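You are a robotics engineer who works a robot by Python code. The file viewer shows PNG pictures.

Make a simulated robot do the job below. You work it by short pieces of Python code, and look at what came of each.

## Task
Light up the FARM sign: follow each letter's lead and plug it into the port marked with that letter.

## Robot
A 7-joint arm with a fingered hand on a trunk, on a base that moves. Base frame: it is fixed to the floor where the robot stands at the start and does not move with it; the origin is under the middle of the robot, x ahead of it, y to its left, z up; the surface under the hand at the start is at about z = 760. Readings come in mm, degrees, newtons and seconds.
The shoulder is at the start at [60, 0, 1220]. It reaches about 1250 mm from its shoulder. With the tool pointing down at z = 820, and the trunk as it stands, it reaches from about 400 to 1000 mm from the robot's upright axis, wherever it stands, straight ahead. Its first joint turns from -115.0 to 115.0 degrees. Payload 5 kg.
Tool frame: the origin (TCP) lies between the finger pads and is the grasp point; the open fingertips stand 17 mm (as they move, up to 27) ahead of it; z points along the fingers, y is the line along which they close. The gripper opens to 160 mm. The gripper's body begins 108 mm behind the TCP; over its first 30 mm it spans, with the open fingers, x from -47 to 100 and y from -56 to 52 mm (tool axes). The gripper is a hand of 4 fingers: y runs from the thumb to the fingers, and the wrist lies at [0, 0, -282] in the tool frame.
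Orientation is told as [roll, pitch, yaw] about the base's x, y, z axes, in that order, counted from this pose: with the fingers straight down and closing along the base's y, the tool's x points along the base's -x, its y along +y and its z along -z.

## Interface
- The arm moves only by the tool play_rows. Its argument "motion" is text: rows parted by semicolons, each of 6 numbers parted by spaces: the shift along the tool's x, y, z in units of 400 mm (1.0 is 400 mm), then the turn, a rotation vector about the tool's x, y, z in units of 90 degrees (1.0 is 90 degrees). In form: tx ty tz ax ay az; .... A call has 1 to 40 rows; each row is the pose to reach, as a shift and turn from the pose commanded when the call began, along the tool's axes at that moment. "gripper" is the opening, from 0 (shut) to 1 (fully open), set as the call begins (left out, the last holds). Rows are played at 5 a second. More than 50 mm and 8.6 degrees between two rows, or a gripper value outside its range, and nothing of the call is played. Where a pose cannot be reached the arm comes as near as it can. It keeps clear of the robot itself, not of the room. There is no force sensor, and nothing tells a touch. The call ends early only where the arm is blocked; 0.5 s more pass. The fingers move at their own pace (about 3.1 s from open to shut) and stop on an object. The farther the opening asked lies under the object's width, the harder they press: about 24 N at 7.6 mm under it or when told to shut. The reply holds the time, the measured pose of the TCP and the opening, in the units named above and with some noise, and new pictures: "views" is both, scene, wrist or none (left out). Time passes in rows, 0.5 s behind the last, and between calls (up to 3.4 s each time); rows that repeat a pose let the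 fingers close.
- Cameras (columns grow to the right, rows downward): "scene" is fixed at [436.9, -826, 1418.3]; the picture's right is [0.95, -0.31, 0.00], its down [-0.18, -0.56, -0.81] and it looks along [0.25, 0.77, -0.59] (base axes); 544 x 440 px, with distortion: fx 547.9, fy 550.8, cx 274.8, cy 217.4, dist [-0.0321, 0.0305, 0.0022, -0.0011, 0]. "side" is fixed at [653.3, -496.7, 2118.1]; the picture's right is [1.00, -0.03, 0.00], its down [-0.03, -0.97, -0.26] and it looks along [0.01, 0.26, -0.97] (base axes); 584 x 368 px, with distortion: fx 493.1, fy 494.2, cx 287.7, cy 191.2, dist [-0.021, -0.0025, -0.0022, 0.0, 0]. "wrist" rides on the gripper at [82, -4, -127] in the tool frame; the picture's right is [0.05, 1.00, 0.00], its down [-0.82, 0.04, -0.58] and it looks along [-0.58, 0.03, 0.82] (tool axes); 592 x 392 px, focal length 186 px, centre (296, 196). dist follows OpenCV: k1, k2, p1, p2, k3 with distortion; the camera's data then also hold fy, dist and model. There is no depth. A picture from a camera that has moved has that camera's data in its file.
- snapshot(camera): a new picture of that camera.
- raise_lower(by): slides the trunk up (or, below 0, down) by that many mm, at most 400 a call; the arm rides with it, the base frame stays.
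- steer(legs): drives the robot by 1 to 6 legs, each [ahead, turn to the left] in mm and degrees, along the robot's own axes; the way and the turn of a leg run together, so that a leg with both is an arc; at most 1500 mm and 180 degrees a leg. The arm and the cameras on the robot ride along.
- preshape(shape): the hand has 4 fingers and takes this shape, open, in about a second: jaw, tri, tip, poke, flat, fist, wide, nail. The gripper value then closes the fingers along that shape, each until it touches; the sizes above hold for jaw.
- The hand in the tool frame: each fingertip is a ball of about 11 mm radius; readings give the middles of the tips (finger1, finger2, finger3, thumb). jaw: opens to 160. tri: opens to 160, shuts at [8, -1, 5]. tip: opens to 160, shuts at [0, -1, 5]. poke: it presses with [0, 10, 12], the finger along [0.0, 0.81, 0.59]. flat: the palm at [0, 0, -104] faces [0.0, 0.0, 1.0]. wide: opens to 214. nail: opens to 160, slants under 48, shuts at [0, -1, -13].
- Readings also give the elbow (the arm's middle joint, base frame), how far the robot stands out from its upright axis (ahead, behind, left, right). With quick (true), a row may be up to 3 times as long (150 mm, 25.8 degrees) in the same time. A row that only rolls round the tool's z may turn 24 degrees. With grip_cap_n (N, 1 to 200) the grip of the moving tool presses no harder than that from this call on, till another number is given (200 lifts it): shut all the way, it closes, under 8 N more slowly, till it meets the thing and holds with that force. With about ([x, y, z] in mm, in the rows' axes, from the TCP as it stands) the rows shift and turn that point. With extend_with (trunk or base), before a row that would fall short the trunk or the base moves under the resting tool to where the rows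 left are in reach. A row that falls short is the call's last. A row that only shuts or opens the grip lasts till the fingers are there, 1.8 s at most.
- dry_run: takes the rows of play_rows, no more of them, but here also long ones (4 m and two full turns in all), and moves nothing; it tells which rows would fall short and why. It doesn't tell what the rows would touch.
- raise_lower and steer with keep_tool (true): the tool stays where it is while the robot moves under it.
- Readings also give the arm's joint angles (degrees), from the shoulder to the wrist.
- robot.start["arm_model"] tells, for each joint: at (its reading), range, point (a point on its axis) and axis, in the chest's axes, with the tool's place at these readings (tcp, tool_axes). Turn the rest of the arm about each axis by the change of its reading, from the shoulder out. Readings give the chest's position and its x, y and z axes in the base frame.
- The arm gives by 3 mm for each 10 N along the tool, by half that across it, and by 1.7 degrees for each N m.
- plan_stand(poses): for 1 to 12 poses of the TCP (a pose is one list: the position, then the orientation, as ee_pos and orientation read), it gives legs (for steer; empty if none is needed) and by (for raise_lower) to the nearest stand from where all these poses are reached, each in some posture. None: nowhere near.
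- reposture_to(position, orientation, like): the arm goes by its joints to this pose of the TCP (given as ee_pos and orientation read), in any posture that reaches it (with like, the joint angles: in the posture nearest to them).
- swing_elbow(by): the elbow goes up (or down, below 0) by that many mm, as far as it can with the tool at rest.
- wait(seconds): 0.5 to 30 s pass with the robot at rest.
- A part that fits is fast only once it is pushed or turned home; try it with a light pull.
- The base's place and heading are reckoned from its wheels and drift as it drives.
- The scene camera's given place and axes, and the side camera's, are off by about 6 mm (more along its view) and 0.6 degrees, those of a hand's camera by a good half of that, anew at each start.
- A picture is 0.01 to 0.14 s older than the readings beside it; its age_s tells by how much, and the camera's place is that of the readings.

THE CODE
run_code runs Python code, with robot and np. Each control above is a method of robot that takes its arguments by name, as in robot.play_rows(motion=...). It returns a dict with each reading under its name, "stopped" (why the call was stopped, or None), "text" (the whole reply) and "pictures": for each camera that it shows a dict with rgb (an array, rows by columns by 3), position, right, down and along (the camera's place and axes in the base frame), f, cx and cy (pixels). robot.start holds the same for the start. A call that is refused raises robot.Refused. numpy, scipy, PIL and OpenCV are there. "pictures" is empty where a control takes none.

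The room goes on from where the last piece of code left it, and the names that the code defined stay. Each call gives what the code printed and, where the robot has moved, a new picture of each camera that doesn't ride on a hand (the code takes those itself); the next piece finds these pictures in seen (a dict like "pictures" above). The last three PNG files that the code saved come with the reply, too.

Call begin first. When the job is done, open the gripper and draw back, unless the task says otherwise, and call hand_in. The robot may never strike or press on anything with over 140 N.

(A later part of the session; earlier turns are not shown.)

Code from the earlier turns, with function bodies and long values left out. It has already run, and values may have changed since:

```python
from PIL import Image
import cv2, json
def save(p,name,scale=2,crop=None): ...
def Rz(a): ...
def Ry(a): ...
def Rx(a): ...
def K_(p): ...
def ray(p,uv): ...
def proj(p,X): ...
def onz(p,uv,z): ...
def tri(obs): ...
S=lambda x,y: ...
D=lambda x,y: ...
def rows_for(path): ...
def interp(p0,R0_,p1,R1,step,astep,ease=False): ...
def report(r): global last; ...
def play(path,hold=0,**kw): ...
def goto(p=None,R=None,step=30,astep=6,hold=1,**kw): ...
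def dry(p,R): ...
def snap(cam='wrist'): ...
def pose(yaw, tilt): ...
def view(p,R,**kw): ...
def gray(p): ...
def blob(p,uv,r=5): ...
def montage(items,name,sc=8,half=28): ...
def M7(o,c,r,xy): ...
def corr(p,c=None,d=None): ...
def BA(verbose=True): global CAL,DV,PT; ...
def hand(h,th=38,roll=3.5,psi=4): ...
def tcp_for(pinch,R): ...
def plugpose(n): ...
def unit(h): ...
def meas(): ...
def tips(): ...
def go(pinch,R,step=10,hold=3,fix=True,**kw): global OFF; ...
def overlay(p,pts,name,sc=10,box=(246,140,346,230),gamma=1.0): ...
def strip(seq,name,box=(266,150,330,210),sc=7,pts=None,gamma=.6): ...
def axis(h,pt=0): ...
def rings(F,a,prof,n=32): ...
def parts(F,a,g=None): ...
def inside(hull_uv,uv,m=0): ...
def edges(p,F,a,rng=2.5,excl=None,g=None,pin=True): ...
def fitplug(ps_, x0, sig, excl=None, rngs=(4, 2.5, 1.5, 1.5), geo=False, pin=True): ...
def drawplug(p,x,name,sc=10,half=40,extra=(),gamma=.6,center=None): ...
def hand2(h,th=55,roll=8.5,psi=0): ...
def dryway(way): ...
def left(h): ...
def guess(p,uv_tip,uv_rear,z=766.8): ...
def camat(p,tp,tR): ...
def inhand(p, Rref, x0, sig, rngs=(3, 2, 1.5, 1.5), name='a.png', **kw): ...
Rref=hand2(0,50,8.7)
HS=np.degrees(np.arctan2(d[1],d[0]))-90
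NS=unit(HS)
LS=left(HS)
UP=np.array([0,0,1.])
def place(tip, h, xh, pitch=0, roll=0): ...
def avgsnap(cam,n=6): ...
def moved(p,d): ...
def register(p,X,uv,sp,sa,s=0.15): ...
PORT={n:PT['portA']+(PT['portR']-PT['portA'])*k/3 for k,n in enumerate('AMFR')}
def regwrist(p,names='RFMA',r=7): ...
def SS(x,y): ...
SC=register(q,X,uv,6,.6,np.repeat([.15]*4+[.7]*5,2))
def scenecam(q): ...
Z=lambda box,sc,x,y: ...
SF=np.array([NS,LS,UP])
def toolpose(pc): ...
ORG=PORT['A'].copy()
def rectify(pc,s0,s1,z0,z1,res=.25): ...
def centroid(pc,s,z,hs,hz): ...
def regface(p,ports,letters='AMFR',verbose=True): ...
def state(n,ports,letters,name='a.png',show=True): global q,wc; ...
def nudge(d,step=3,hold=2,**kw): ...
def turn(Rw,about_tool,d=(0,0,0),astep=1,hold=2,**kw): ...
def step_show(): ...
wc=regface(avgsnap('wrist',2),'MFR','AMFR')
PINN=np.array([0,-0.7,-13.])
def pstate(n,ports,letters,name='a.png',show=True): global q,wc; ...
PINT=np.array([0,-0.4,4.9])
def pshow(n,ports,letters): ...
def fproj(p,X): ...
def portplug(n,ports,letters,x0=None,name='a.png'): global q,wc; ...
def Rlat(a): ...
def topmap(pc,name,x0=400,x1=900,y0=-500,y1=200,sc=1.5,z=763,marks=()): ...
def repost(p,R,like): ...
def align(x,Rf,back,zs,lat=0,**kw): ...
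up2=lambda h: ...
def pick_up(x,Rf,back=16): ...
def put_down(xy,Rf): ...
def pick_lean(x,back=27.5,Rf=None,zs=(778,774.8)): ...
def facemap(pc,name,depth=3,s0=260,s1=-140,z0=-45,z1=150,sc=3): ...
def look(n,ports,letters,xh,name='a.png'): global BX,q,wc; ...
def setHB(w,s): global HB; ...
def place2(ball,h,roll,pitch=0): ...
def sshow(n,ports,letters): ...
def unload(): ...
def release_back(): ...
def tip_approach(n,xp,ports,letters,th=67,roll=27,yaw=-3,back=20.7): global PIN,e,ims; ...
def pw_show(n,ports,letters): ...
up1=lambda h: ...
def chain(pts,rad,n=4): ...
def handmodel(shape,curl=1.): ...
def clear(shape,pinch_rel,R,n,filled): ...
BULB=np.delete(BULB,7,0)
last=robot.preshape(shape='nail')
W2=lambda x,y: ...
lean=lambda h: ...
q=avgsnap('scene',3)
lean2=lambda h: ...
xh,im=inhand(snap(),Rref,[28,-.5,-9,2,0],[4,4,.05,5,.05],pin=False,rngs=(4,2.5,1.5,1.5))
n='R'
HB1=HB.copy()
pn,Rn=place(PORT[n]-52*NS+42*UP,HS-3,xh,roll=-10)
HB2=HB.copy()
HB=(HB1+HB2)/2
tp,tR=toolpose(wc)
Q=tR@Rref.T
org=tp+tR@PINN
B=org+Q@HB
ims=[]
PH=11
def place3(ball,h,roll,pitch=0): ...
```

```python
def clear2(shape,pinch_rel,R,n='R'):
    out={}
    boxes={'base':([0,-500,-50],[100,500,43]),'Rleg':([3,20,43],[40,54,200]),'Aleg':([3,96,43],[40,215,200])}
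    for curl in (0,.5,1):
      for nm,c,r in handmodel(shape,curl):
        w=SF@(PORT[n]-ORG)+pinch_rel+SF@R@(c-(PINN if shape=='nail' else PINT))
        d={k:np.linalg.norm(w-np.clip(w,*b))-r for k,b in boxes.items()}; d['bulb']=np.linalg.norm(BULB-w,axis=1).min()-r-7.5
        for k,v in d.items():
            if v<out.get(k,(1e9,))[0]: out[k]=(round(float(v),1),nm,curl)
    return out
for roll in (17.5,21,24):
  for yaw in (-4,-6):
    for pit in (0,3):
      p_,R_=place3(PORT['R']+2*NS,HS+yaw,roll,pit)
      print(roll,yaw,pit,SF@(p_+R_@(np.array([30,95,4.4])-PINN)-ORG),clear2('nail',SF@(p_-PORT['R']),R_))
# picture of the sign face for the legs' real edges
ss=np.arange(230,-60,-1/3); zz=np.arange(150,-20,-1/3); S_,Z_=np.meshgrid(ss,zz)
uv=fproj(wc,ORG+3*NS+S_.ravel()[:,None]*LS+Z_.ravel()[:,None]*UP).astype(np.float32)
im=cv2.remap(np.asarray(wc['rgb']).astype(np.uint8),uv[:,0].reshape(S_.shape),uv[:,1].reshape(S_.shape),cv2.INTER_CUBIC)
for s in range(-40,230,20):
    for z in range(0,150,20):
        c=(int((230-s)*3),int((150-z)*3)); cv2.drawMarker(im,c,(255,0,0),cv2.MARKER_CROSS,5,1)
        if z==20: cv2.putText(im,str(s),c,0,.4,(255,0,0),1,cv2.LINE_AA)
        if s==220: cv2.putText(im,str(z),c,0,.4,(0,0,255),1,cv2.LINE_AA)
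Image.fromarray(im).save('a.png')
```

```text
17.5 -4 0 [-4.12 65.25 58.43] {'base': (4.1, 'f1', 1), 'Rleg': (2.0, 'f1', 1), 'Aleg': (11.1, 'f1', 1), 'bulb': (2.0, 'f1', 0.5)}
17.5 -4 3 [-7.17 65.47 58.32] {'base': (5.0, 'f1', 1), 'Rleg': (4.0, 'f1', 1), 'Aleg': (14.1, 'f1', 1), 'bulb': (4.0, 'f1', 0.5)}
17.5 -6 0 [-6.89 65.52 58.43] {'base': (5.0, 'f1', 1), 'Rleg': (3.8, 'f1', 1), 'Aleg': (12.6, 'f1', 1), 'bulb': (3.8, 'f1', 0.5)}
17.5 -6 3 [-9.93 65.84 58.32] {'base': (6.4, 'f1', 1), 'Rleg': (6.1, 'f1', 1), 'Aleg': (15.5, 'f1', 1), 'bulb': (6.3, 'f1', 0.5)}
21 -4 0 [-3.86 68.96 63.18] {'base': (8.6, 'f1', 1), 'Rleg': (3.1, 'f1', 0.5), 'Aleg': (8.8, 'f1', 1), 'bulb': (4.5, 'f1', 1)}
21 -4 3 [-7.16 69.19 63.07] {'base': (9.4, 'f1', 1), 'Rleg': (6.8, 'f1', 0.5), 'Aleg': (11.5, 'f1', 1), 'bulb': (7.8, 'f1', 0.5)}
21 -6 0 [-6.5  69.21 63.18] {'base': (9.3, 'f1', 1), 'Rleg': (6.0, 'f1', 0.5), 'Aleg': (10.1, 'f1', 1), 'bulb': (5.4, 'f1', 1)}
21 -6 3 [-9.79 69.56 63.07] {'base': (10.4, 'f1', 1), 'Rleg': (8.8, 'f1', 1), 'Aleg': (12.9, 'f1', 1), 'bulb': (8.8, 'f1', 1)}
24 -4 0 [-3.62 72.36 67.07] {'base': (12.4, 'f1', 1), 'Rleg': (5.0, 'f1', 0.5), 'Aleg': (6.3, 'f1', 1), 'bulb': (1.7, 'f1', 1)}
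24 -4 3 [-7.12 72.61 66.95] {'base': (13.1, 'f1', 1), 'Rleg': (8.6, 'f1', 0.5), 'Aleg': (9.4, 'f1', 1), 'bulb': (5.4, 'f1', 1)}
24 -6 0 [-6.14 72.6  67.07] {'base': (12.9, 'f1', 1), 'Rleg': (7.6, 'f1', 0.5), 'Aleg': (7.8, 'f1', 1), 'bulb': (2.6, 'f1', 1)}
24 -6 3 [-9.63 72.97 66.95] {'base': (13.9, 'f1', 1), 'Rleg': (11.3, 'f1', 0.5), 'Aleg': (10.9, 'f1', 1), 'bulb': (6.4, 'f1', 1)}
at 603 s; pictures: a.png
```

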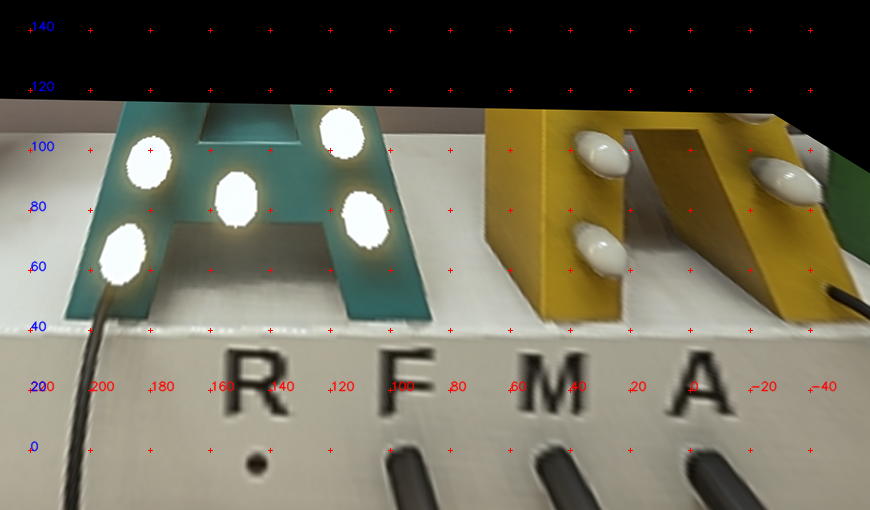

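```python
cfg=dict(h=HS-4,roll=20,pitch=1.0)
W=[place3(PORT[n]-40*NS+27*UP,**cfg),place3(PORT[n]-22*NS+10*UP,**cfg),place3(PORT[n]-14*NS,**cfg)]
for p_,R_ in W: print(clear('nail',SF@(p_-PORT['R']),R_,'R','FMA'))
if dryway([(tcp_for(p_,R_),R_) for p_,R_ in W]):
    go(*W[0],step=5,hold=0,fix=False); go(*W[1],step=5,hold=0,fix=False); go(*W[2],step=4,fix=False)
    print(last['joint angles'])
    e=state(n,'R','FR'); save(snap(),'b.png',2)
```

```text
{'bulb': (37.8, 'f1'), 'table': (48.1, 'th'), 'face': (38.4, 'f1'), 'plugF': (51.7, 'f2'), 'plugM': (55.0, 'f3'), 'plugA': (73.2, 'f3')}
{'bulb': (22.5, 'f1'), 'table': (31.1, 'th'), 'face': (20.4, 'f1'), 'plugF': (35.6, 'f2'), 'plugM': (31.7, 'f3'), 'plugA': (56.3, 'f3')}
{'bulb': (15.0, 'f1'), 'table': (21.1, 'th'), 'face': (12.4, 'f1'), 'plugF': (27.0, 'f2'), 'plugM': (19.4, 'f3'), 'plugA': (48.9, 'f3')}
every row is in reach
fingertips at the last pose, as now bent (base frame): [[795.0, -163.0, 865.0], [786.0, -86.0, 816.0], [741.0, -174.0, 839.0], [792.0, -62.0, 804.0]]
t 604.5 pos [769.2, -76.7, 830.5] ori [35.6, 34.8, -175.3] grip 0.7 err [0.38 0.3  0.32] [ 0.37 -0.3   0.08] stop None
  pinch err [0.38 0.3  0.02] OFF [0.  0.  0.3]
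t 605.9 pos [786.2, -80.7, 812.1] ori [36.3, 34.4, -174.8] grip 0.9 err [-0.22  0.06 -1.08] [-0.24  0.05  0.18] stop None
  pinch err [-0.22  0.06 -1.38] OFF [0.  0.  0.3]
t 607.4 pos [794.0, -82.8, 803.2] ori [36.2, 34.4, -174.8] grip 0.9 err [-0.25 -0.37  0.02] [-0.16  0.06  0.24] stop None
  pinch err [-0.25 -0.37 -0.28] OFF [0.  0.  0.3]
[-23.6, 62.8, -20.1, 107.5, 65.7, -27.4, 45.9]
 reg [ 0.4   2.1  -0.02 -0.06 -0.31 -0.1 ] maxres px 0.4
 ball rel port [-12.76   1.12  -0.46] finger1 [-19.83 -77.22  63.31]
 boxes (np.int64(329), np.int64(208)) (np.int64(271), np.int64(136))
at 607 s; pictures: scene, side, a.png, b.png
```

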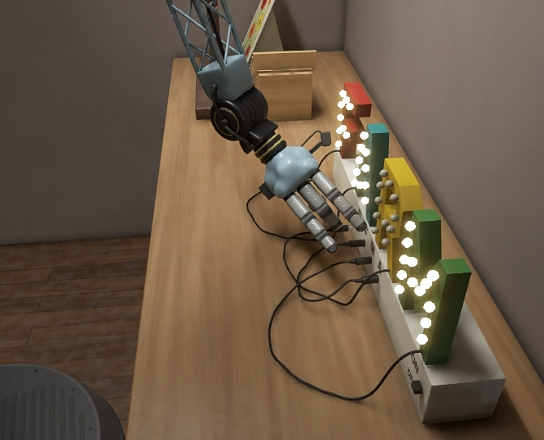

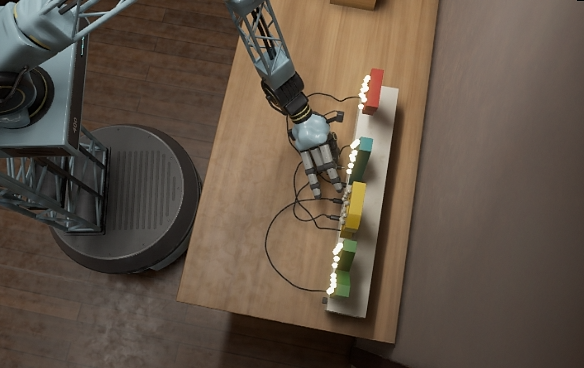

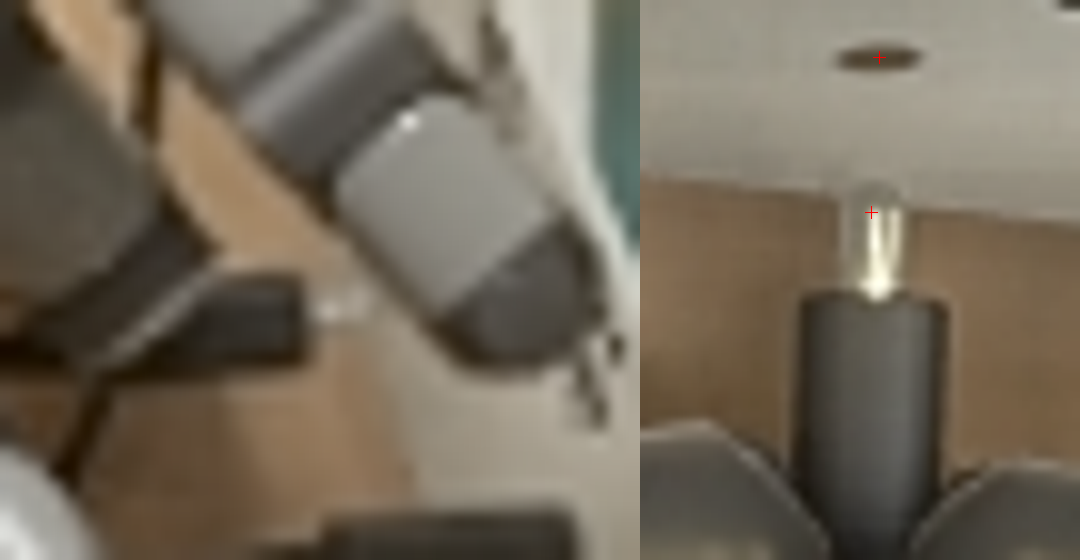

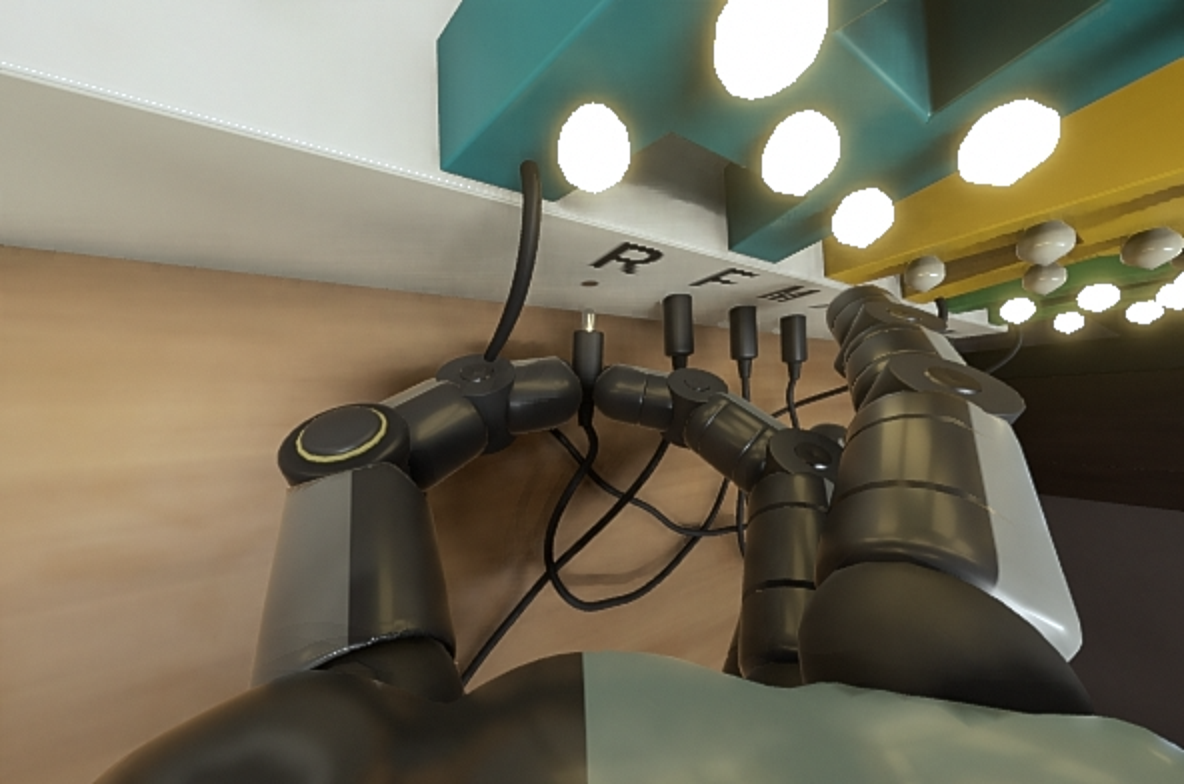

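```python
B,res=tri([(wc,Z((271,136),10,235,213)),(SC,Z((329,208),16,350,312))]); print('tri',SF@(B-PORT[n]),res)
print('camera',SF@(np.array(wc['position'])-ORG))
nudge(np.array([-7,0,0])-e,hold=3); e=state(n,'R','FR')
```

```text
tri [-13.56   0.9   -0.48] [array([-0.1,  0.9]), array([ 0.4, -0.1])]
camera [-50.99 223.44 127.89]
t 608.5 pos [800.1, -83.4, 802.7] ori [36.3, 34.5, -174.9] grip 0.9 err [ 0.45  1.33 -0.95] [-0.23 -0.05  0.08] stop None
 reg [ 0.46  1.76 -0.13 -0.08 -0.31 -0.07] maxres px 1.17
 ball rel port [-6.95  0.78  0.14] finger1 [-14.18 -77.44  64.06]
 boxes (np.int64(329), np.int64(208)) (np.int64(271), np.int64(136))
at 609 s; pictures: scene, side, a.png
```

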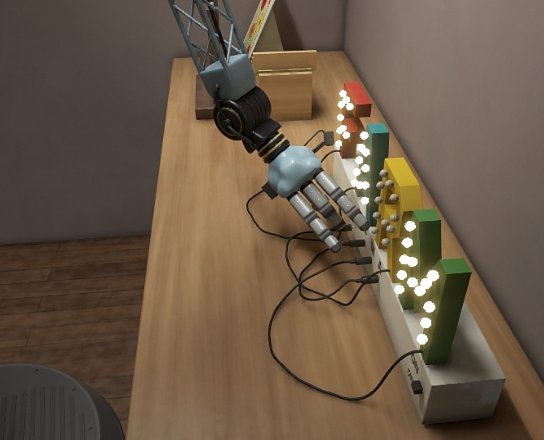

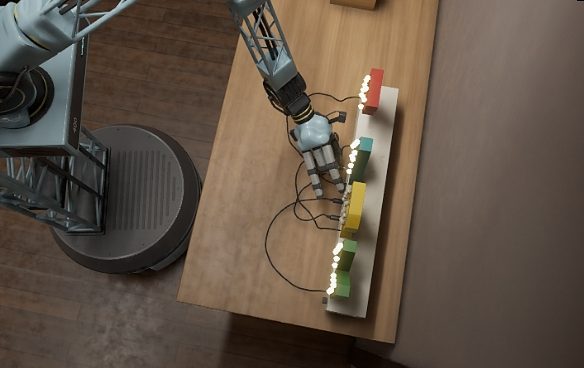

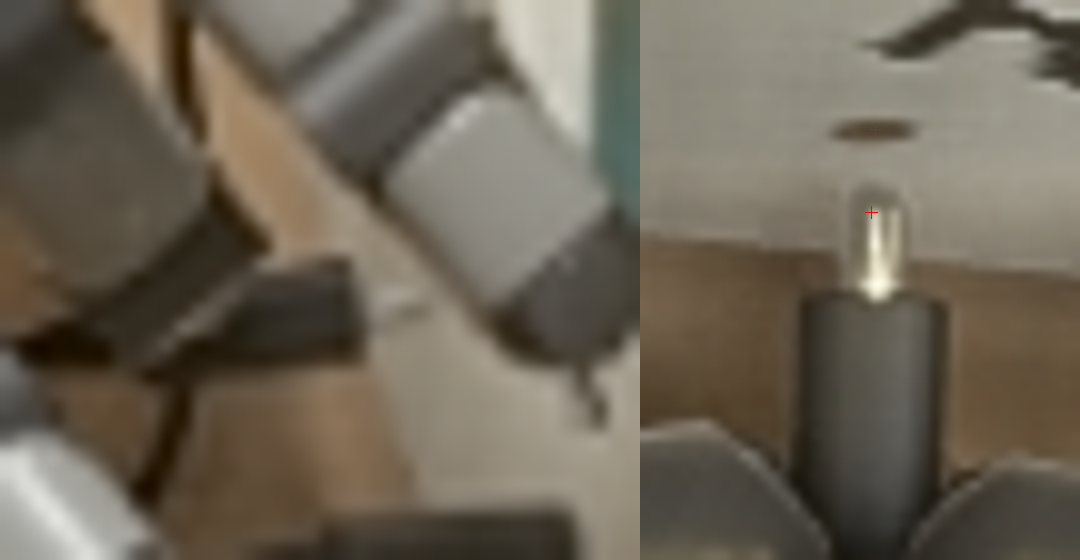

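```python
ims=[]
goto(gripper=0,grip_cap_n=200,hold=2)
nudge([4.0,-0.6,0],step=1.5); e=sshow(n,'','FR')
nudge([3.2,0,0],step=1.2); e=sshow(n,'','FR')
Image.fromarray(np.hstack(ims)).save('b.png')
```

```text
t 609.2 pos [800.0, -83.4, 802.7] ori [36.3, 34.5, -174.9] grip 0.7 err [ 0.35  1.33 -0.95] [-0.23 -0.05  0.08] stop None
t 610.4 pos [803.5, -86.1, 804.1] ori [36.2, 34.5, -174.9] grip 0.7 err [0.07 0.05 0.45] [-0.15 -0.04  0.14] stop None
 reg [ 0.77  1.99 -0.45  0.08 -0.03 -0.02] maxres px 0.06
 ball rel port [-3.16  0.14 -0.34] finger1 [ -9.89 -76.34  62.71]
 boxes (np.int64(329), np.int64(208)) (np.int64(271), np.int64(136))
t 611.9 pos [805.8, -86.9, 803.3] ori [36.2, 34.5, -174.9] grip 0.0 err [-0.76 -0.08 -0.35] [-0.15 -0.04  0.14] stop None
 reg [ 1.26  3.49  1.88 -0.12 -0.03  0.11] maxres px 0.18
 ball rel port [-1.23  2.33  1.94] finger1 [ -7.63 -73.97  65.24]
 boxes (np.int64(329), np.int64(208)) (np.int64(271), np.int64(136))
at 612 s; pictures: scene, side, a.png, b.png
```

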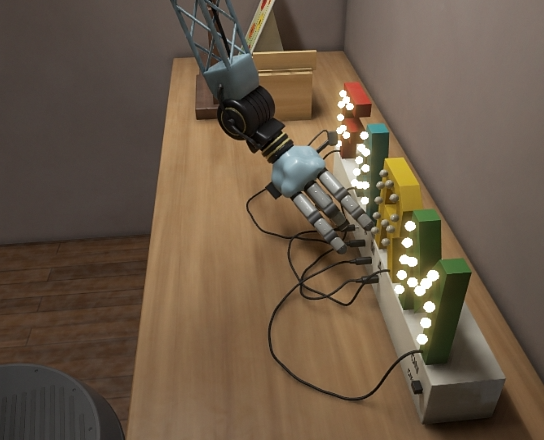

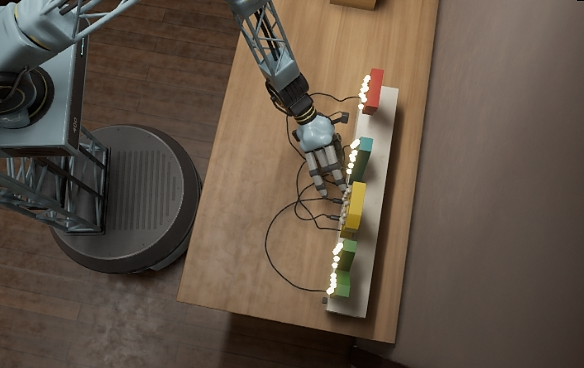

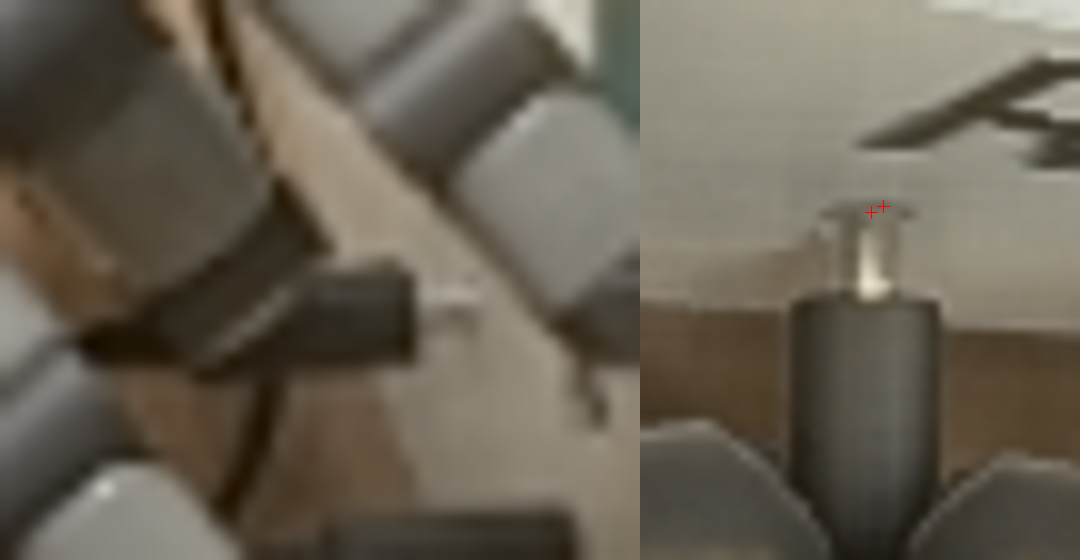

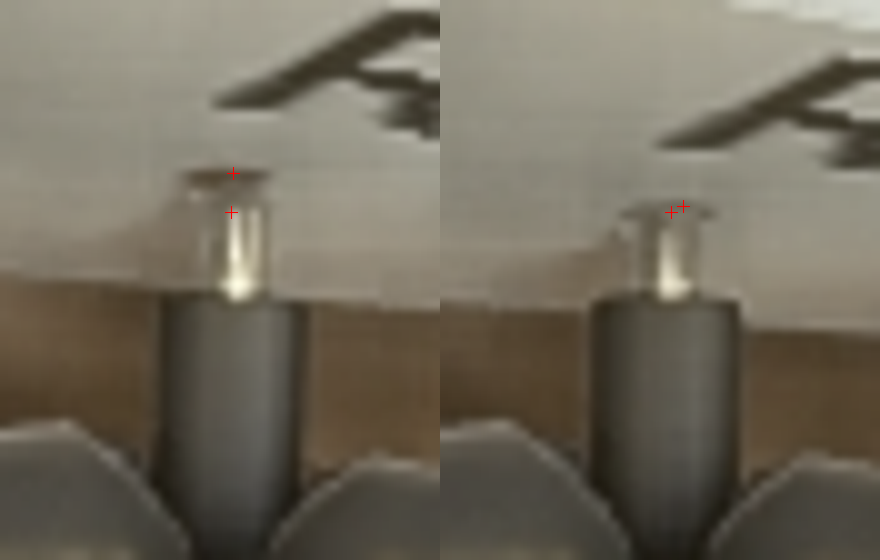

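```python
ims=[]
nudge([3.0,0.2,0],step=1.0); e=sshow(n,'','FR')
```

```text
t 613.2 pos [807.9, -86.6, 803.7] ori [36.2, 34.5, -175.0] grip 0.0 err [-1.64  0.65  0.05] [-0.15 -0.04  0.04] stop None
 reg [ 0.13  2.35  1.07 -0.09  0.01  0.05] maxres px 0.15
 ball rel port [1.12 1.01 1.25] finger1 [ -5.43 -75.33  64.49]
 boxes (np.int64(329), np.int64(208)) (np.int64(271), np.int64(136))
at 613 s; pictures: scene, side, a.png
```

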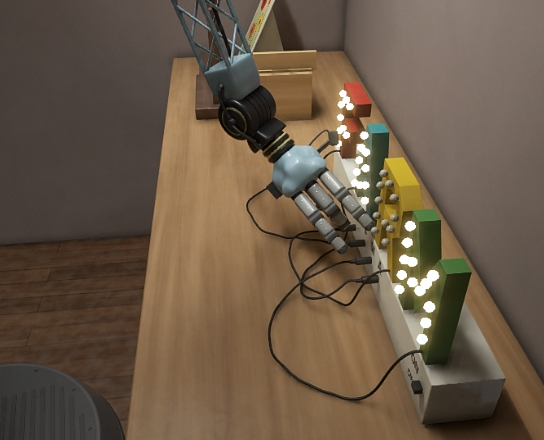

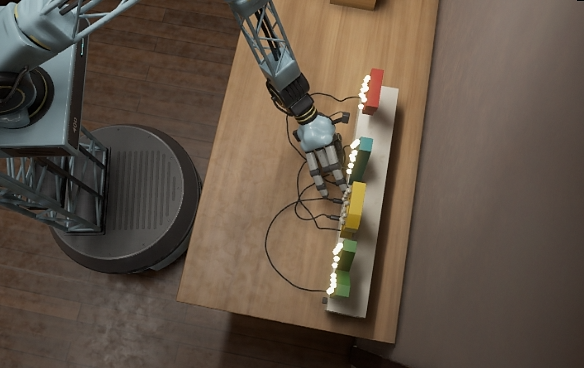

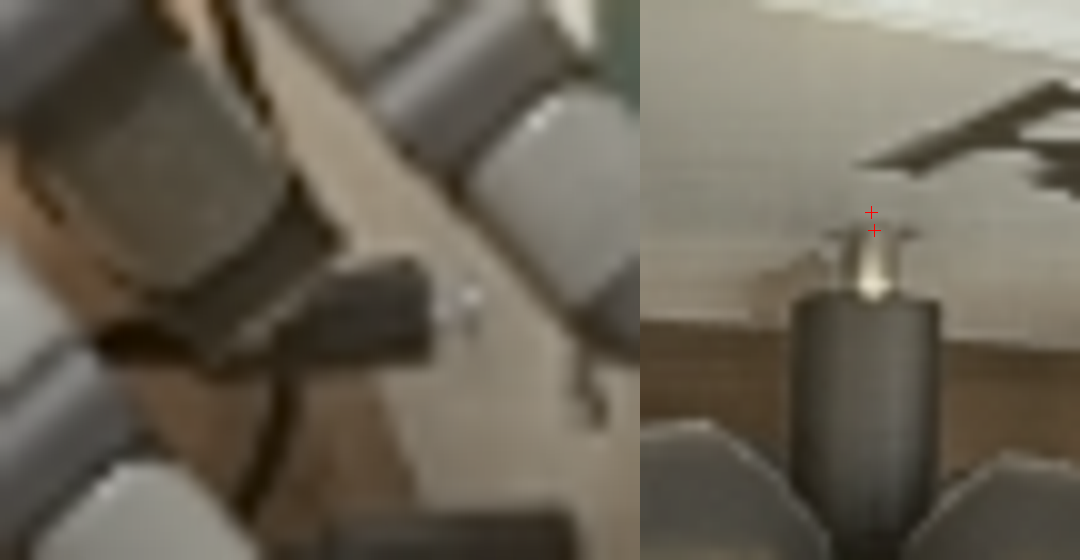

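```python
nudge([2.0,0,0],step=1.0); e=sshow(n,'','FR')
nudge([1.5,0,0],step=0.8); e=sshow(n,'','FR')
Image.fromarray(np.hstack(ims)).save('b.png')
```

```text
t 614.3 pos [808.3, -86.7, 803.2] ori [36.2, 34.5, -175.0] grip 0.0 err [-3.19  0.97 -0.45] [-0.15 -0.04  0.04] stop None
 reg [ 0.28  1.58  0.62 -0.05 -0.    0.01] maxres px 0.1
 ball rel port [1.86 0.36 0.35] finger1 [ -4.79 -76.02  63.53]
 boxes (np.int64(329), np.int64(208)) (np.int64(271), np.int64(136))
t 615.2 pos [808.5, -86.4, 804.2] ori [36.0, 34.3, -174.9] grip 0.0 err [-4.46  1.59  0.55] [-0.    0.17  0.25] stop None
 reg [ 0.33  2.5   0.96 -0.08 -0.    0.05] maxres px 0.14
 ball rel port [2.63 1.72 0.19] finger1 [ -3.75 -74.67  63.38]
 boxes (np.int64(329), np.int64(208)) (np.int64(271), np.int64(136))
at 615 s; pictures: scene, side, a.png, b.png
```

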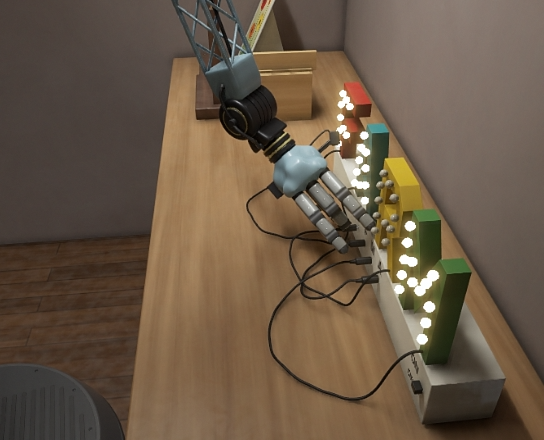

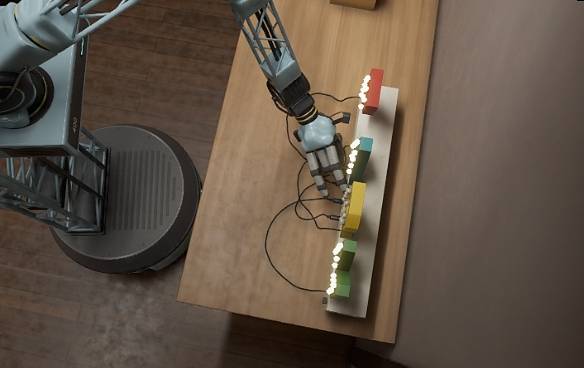

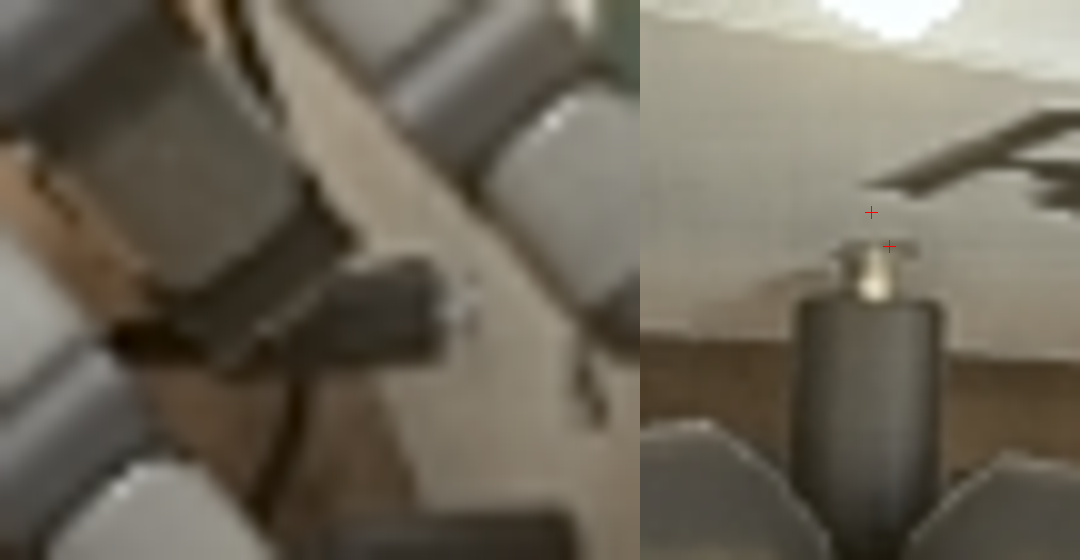

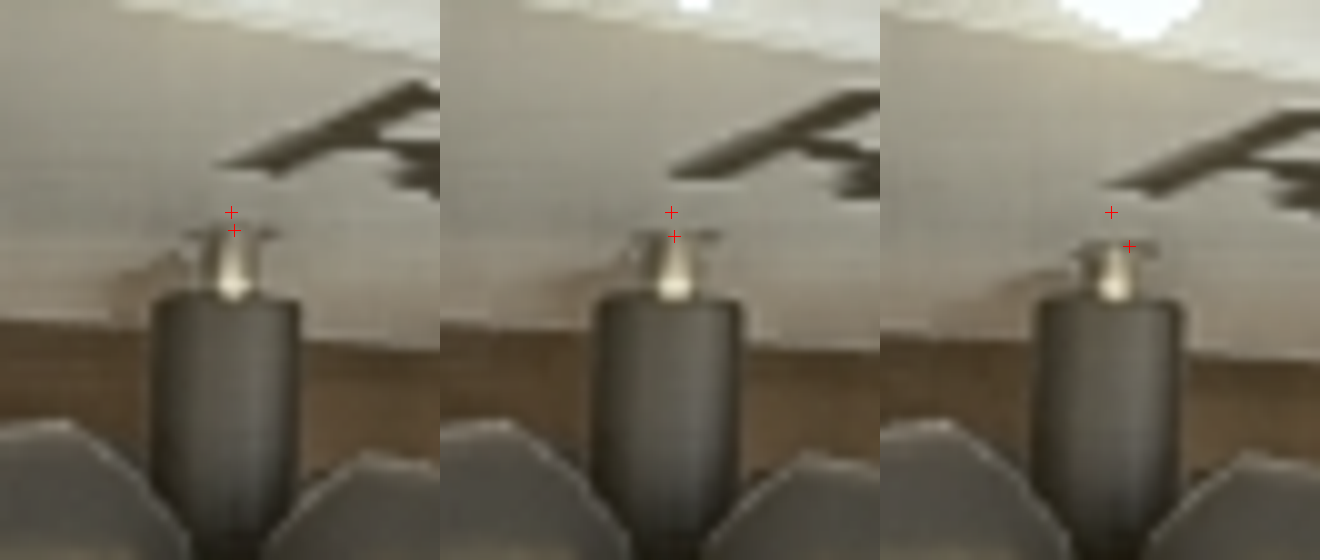

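```python
nudge([-4.3,0.3,0],step=1.5,hold=2); e=sshow(n,'','FR')
tp,tR=meas(); pr=SF@(tp+tR@PINN-PORT[n])+[0.5,1.3,0]
for d in ([0,0,0],[-3,3,6],[-6,6,12],[-12,12,24]):
    print(d,clear2('nail',pr+d,tR))
```

```text
t 616.7 pos [808.2, -86.2, 804.3] ori [36.2, 34.4, -174.8] grip 0.0 err [-0.62  0.59  0.65] [-0.16  0.06  0.24] stop None
 reg [ 1.86  3.21  0.49 -0.05 -0.03  0.12] maxres px 0.11
 ball rel port [2.07 2.11 1.51] finger1 [ -4.69 -73.31  63.08]
 boxes (np.int64(329), np.int64(208)) (np.int64(271), np.int64(136))
[0, 0, 0] {'base': (8.8, 'f1', 1), 'Rleg': (4.8, 'f1', 0.5), 'Aleg': (10.6, 'f1', 1), 'bulb': (6.3, 'f1', 0.5)}
[-3, 3, 6] {'base': (15.4, 'f1', 1), 'Rleg': (8.8, 'f1', 0.5), 'Aleg': (11.4, 'f1', 1), 'bulb': (7.0, 'f1', 1)}
[-6, 6, 12] {'base': (22.0, 'f1', 1), 'Rleg': (12.8, 'f1', 0.5), 'Aleg': (12.2, 'f1', 1), 'bulb': (8.3, 'f1', 1)}
[-12, 12, 24] {'base': (31.2, 'th', 0), 'Rleg': (21.1, 'f1', 0.5), 'Aleg': (13.9, 'f1', 1), 'bulb': (11.5, 'f1', 1)}
at 617 s; pictures: scene, side, a.png
```

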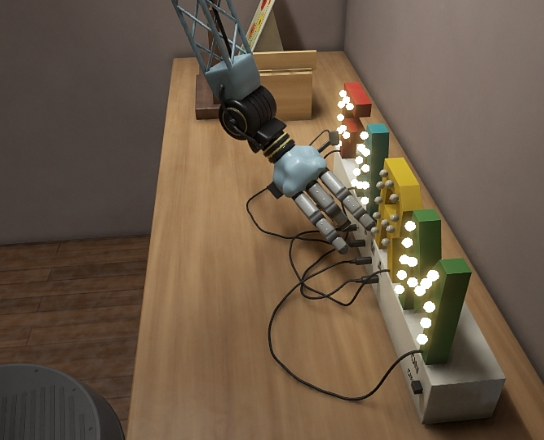

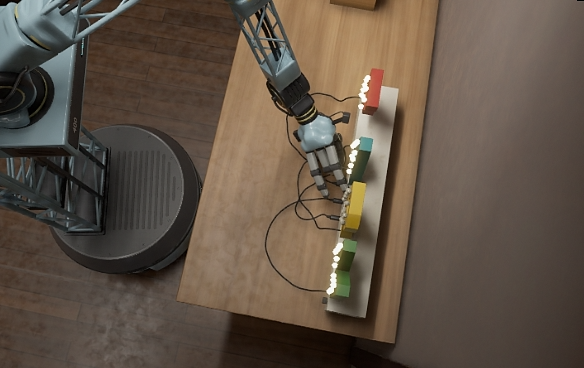

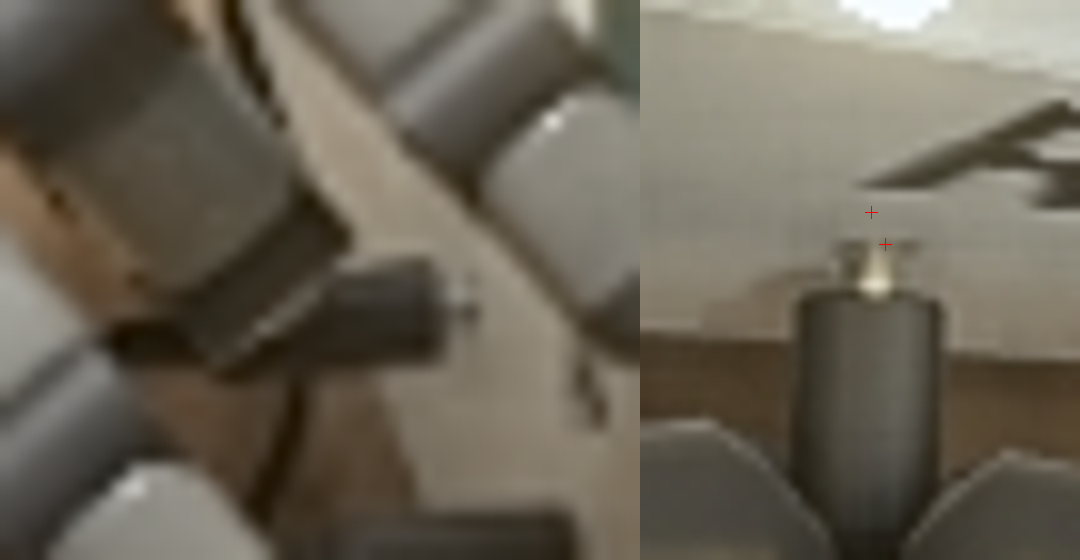

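```python
goto(gripper=0.12,hold=6); nudge([-12,11,26],step=5,hold=0); nudge([-53,-5,25],step=12,hold=3)
xp=portplug(n,'','AMFR',[*(PORT[n]-4.5*NS),HS-2,3]); save(snap(),'b.png',2)
```

```text
t 618.8 pos [808.4, -86.2, 804.0] ori [36.2, 34.5, -174.9] grip 20.5 err [-0.42  0.59  0.35] [-0.15 -0.04  0.14] stop None
t 620.7 pos [801.1, -73.9, 829.8] ori [36.3, 34.5, -174.8] grip 19.7 err [ 1.72 -0.37  0.15] [-0.23 -0.05  0.18] stop None
t 622.4 pos [745.7, -66.2, 855.6] ori [36.2, 34.5, -174.9] grip 20.3 err [-0.81  1.14  0.95] [-0.15 -0.04  0.14] stop None
 reg [-0.41  1.02  0.53 -0.03  0.02 -0.1 ] maxres px 0.17
fit [828.78 -90.38 801.35 -14.26   3.55] n [55, 27] rms px 0.3097265279139256
 front [-4.04  0.13 -0.4 ] rear [-30.77   1.16  -2.06] ball [ 2.74 -0.13  0.02] yaw -2.198464528872618 pitch 3.5535225512802397
at 622 s; pictures: scene, side, a.png, b.png
```

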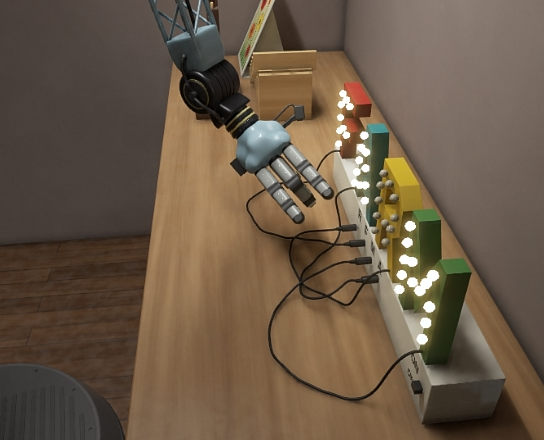

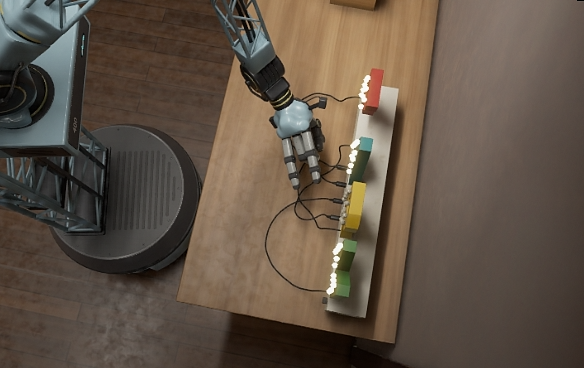

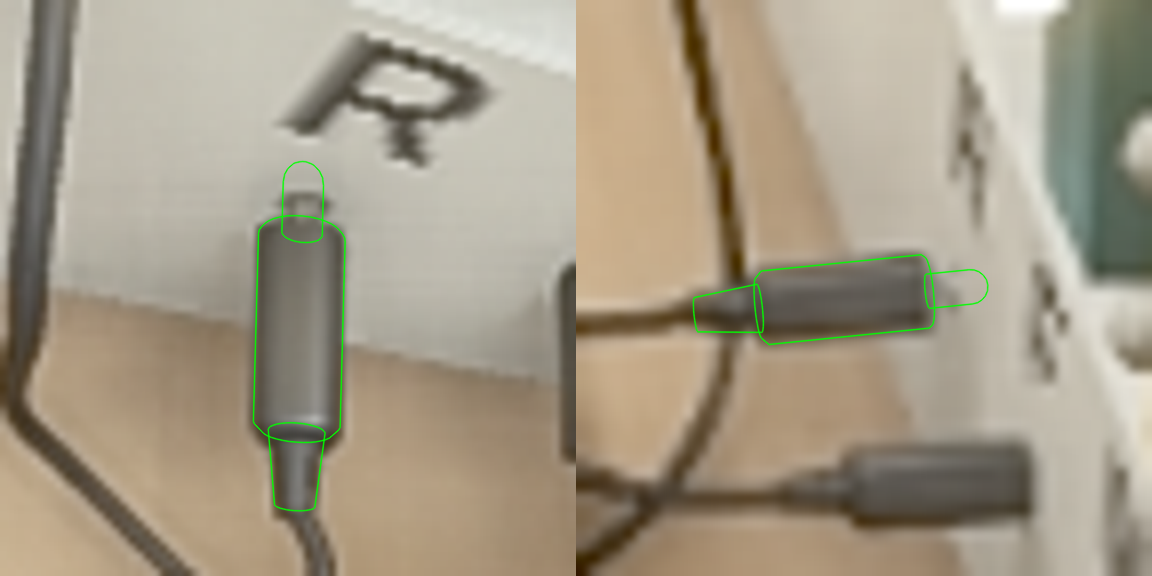

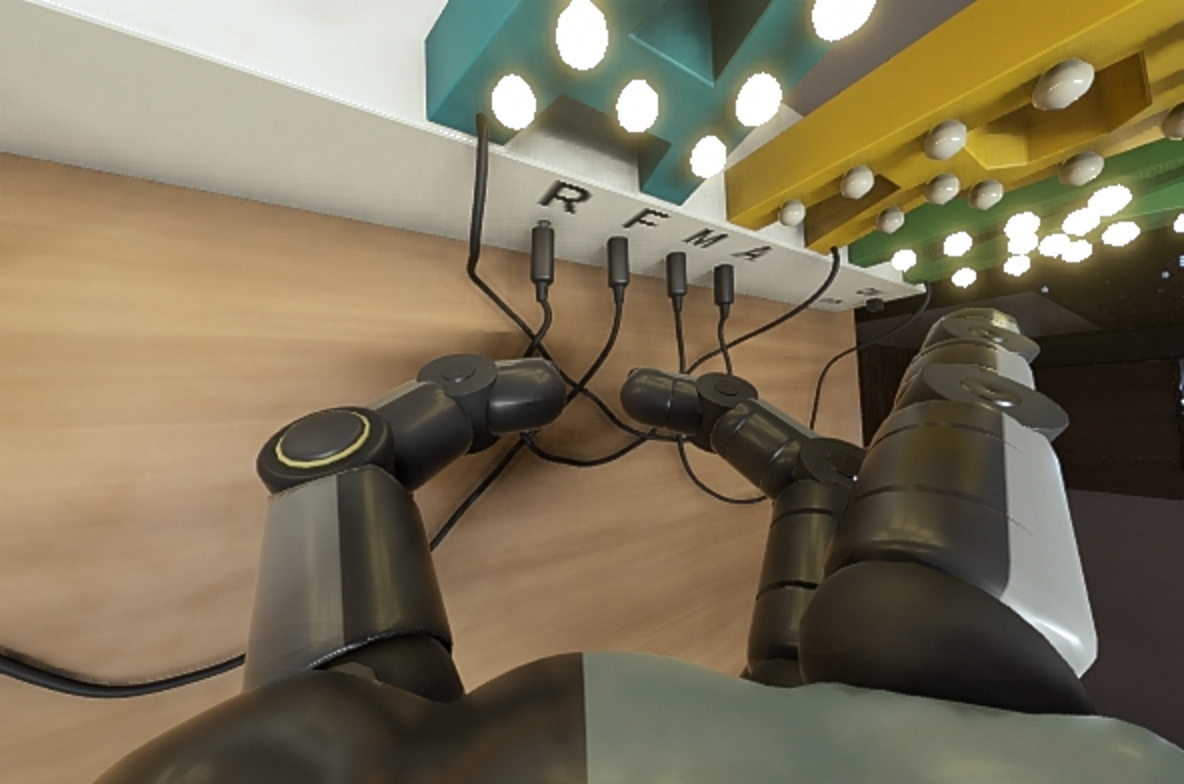

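```python
RP=hand2(HS-3,66,29)
for d in ([-25,0,0],[-19.3,0,0]): print(clear('tip',np.array(d,float),RP,'R','FMA'))
PIN=PINT
if dryway([(tcp_for(PORT[n]+SF.T@np.array([-55,21,35]),RP),RP),(tcp_for(PORT[n]-25*NS,RP),RP),(tcp_for(PORT[n]-12*NS,RP),RP)]):
    tip_approach(n,xp,'','MFR',th=66,roll=29,yaw=-3)
```

```text
{'bulb': (17.3, 'f1'), 'table': (17.9, 'th'), 'face': (8.2, 'f1'), 'plugF': (15.1, 'f2'), 'plugM': (7.7, 'f3'), 'plugA': (36.4, 'f3')}
{'bulb': (13.9, 'f1'), 'table': (17.9, 'th'), 'face': (2.5, 'f1'), 'plugF': (13.9, 'f2'), 'plugM': (6.2, 'f3'), 'plugA': (35.6, 'f3')}
every row is in reach
fingertips at the last pose, as now bent (base frame): [[792.0, -176.0, 893.0], [802.0, -100.0, 818.0], [761.0, -196.0, 846.0], [810.0, -63.0, 798.0]]
target [-24.68   0.92  -1.68]
t 623.3 pos [737.0, -66.0, 855.4] ori [36.2, 34.5, -174.9] grip 20.3 err [ 0.27 -0.74  0.75] [-0.15 -0.04  0.14] stop None
t 629.9 pos [736.9, -65.9, 855.2] ori [36.2, 34.5, -174.9] grip 19.7 err [ 0.17 -0.64  0.55] [-0.15 -0.04  0.14] stop None
t 631.6 pos [779.8, -56.5, 839.5] ori [53.7, 53.0, -147.9] grip 19.7 err [0.29 0.85 1.06] [-0.    0.04 -0.25] stop None
  pinch err [0.29 0.85 0.76] OFF [0.  0.  0.3]
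t 633.4 pos [800.4, -75.8, 816.0] ori [53.7, 53.0, -147.7] grip 19.7 err [ 0.06 -1.11  0.3 ] [-0.    0.04 -0.05] stop None
  pinch err [ 0.06 -1.11  0.  ] OFF [0.  0.  0.3]
[-21.3, 68.9, -17.1, 114.7, 35.5, -61.1, 74.2]
 reg [-0.78  2.32 -0.18 -0.05  0.06 -0.02] maxres px 0.38
 pinch rel port [-30.4    9.84  12.65] finger1 [-41.64 -81.46 104.41]
t 635.1 pos [803.5, -84.7, 800.2] ori [53.8, 53.0, -147.7] grip 19.7 err [-0.58 -0.1  -1.17] [-0.05  0.01 -0.13] stop None
 reg [ 0.23  2.33 -0.34 -0.42  0.06  0.24] maxres px 0.26
 pinch rel port [-24.78   1.25  -2.78] finger1 [-35.63 -89.69  89.38]
t 635.8 pos [804.8, -83.8, 802.9] ori [53.7, 53.0, -147.7] grip 19.7 err [0.7  1.15 0.43] [-0.    0.04 -0.05] stop None
 reg [ 0.31  1.1  -0.35 -0.04  0.02  0.06] maxres px 0.57
 pinch rel port [-24.07   0.07  -1.17] finger1 [-35.21 -91.41  90.43]
at 636 s; pictures: scene, side, a.png, b.png
```

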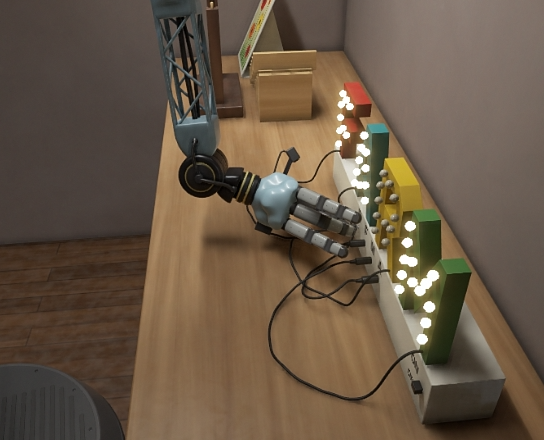

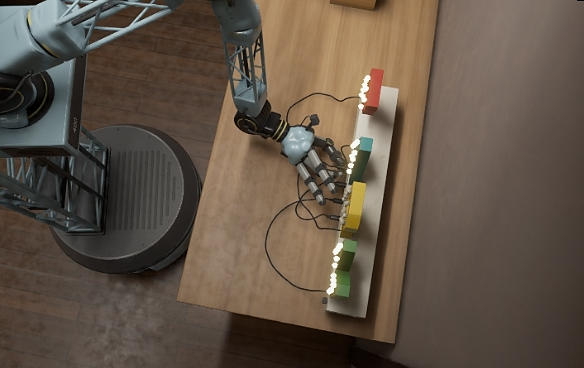

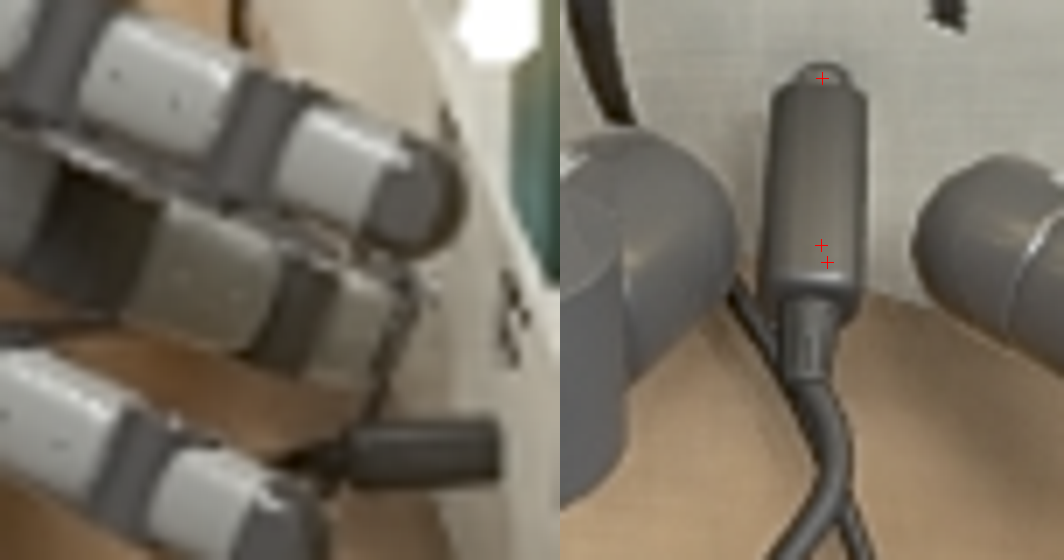

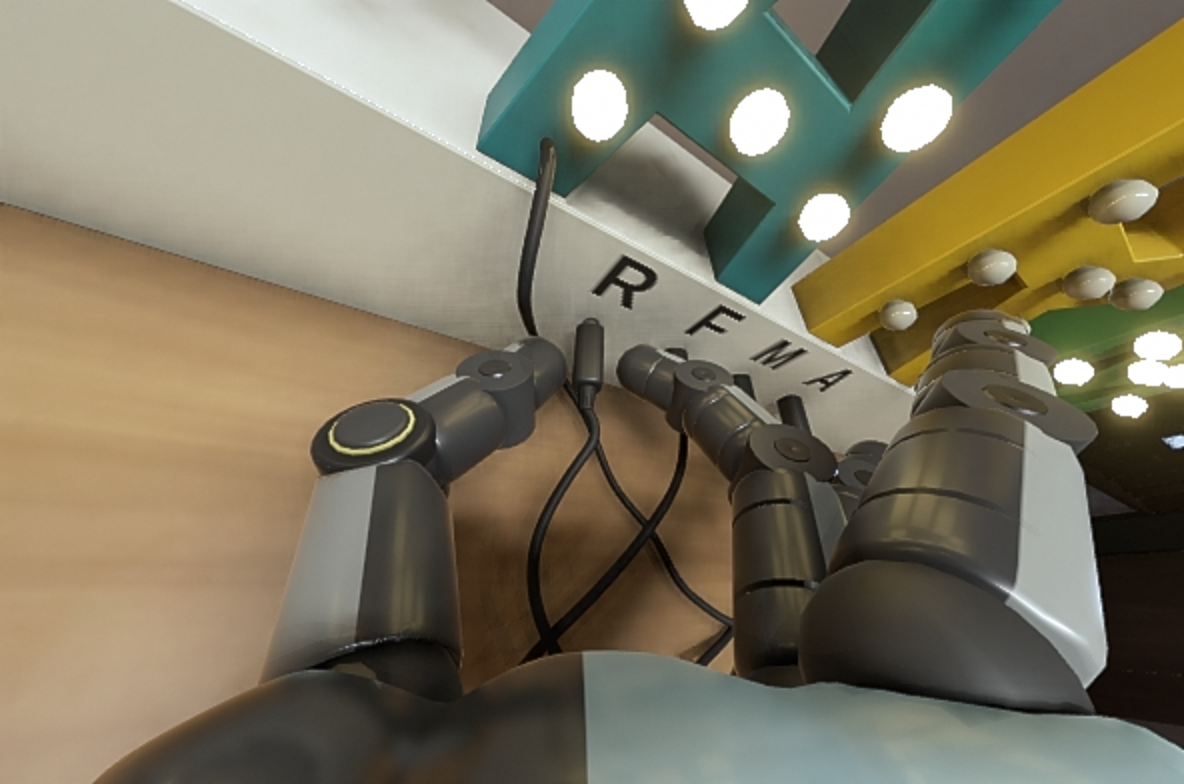

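```python
ims=[]; nudge([-0.2,0.9,-0.5],step=1,hold=2)
goto(gripper=0,grip_cap_n=200,hold=7); print(last['fingertips']); e=pshow(n,'','AMFR')
```

```text
t 636.7 pos [804.8, -83.6, 801.8] ori [53.7, 53.0, -147.7] grip 19.7 err [ 0.71  0.43 -0.17] [-0.    0.04 -0.05] stop None
t 639.3 pos [805.1, -83.8, 801.7] ori [53.8, 53.0, -147.7] grip 6.3 err [ 1.01  0.23 -0.27] [-0.05  0.01 -0.13] stop None
[[29.5, 99.3, 2.1], [-0.1, 14.0, 5.6], [-30.2, 94.5, 4.5], [-0.8, -14.4, 3.8]]
 reg [-0.65  1.88  0.12  0.15  0.   -0.01] maxres px 2.03
 pinch rel port [-23.73   1.26  -2.23] finger1 [-18.37 -72.89  70.5 ]
at 639 s; pictures: scene, side, a.png
```

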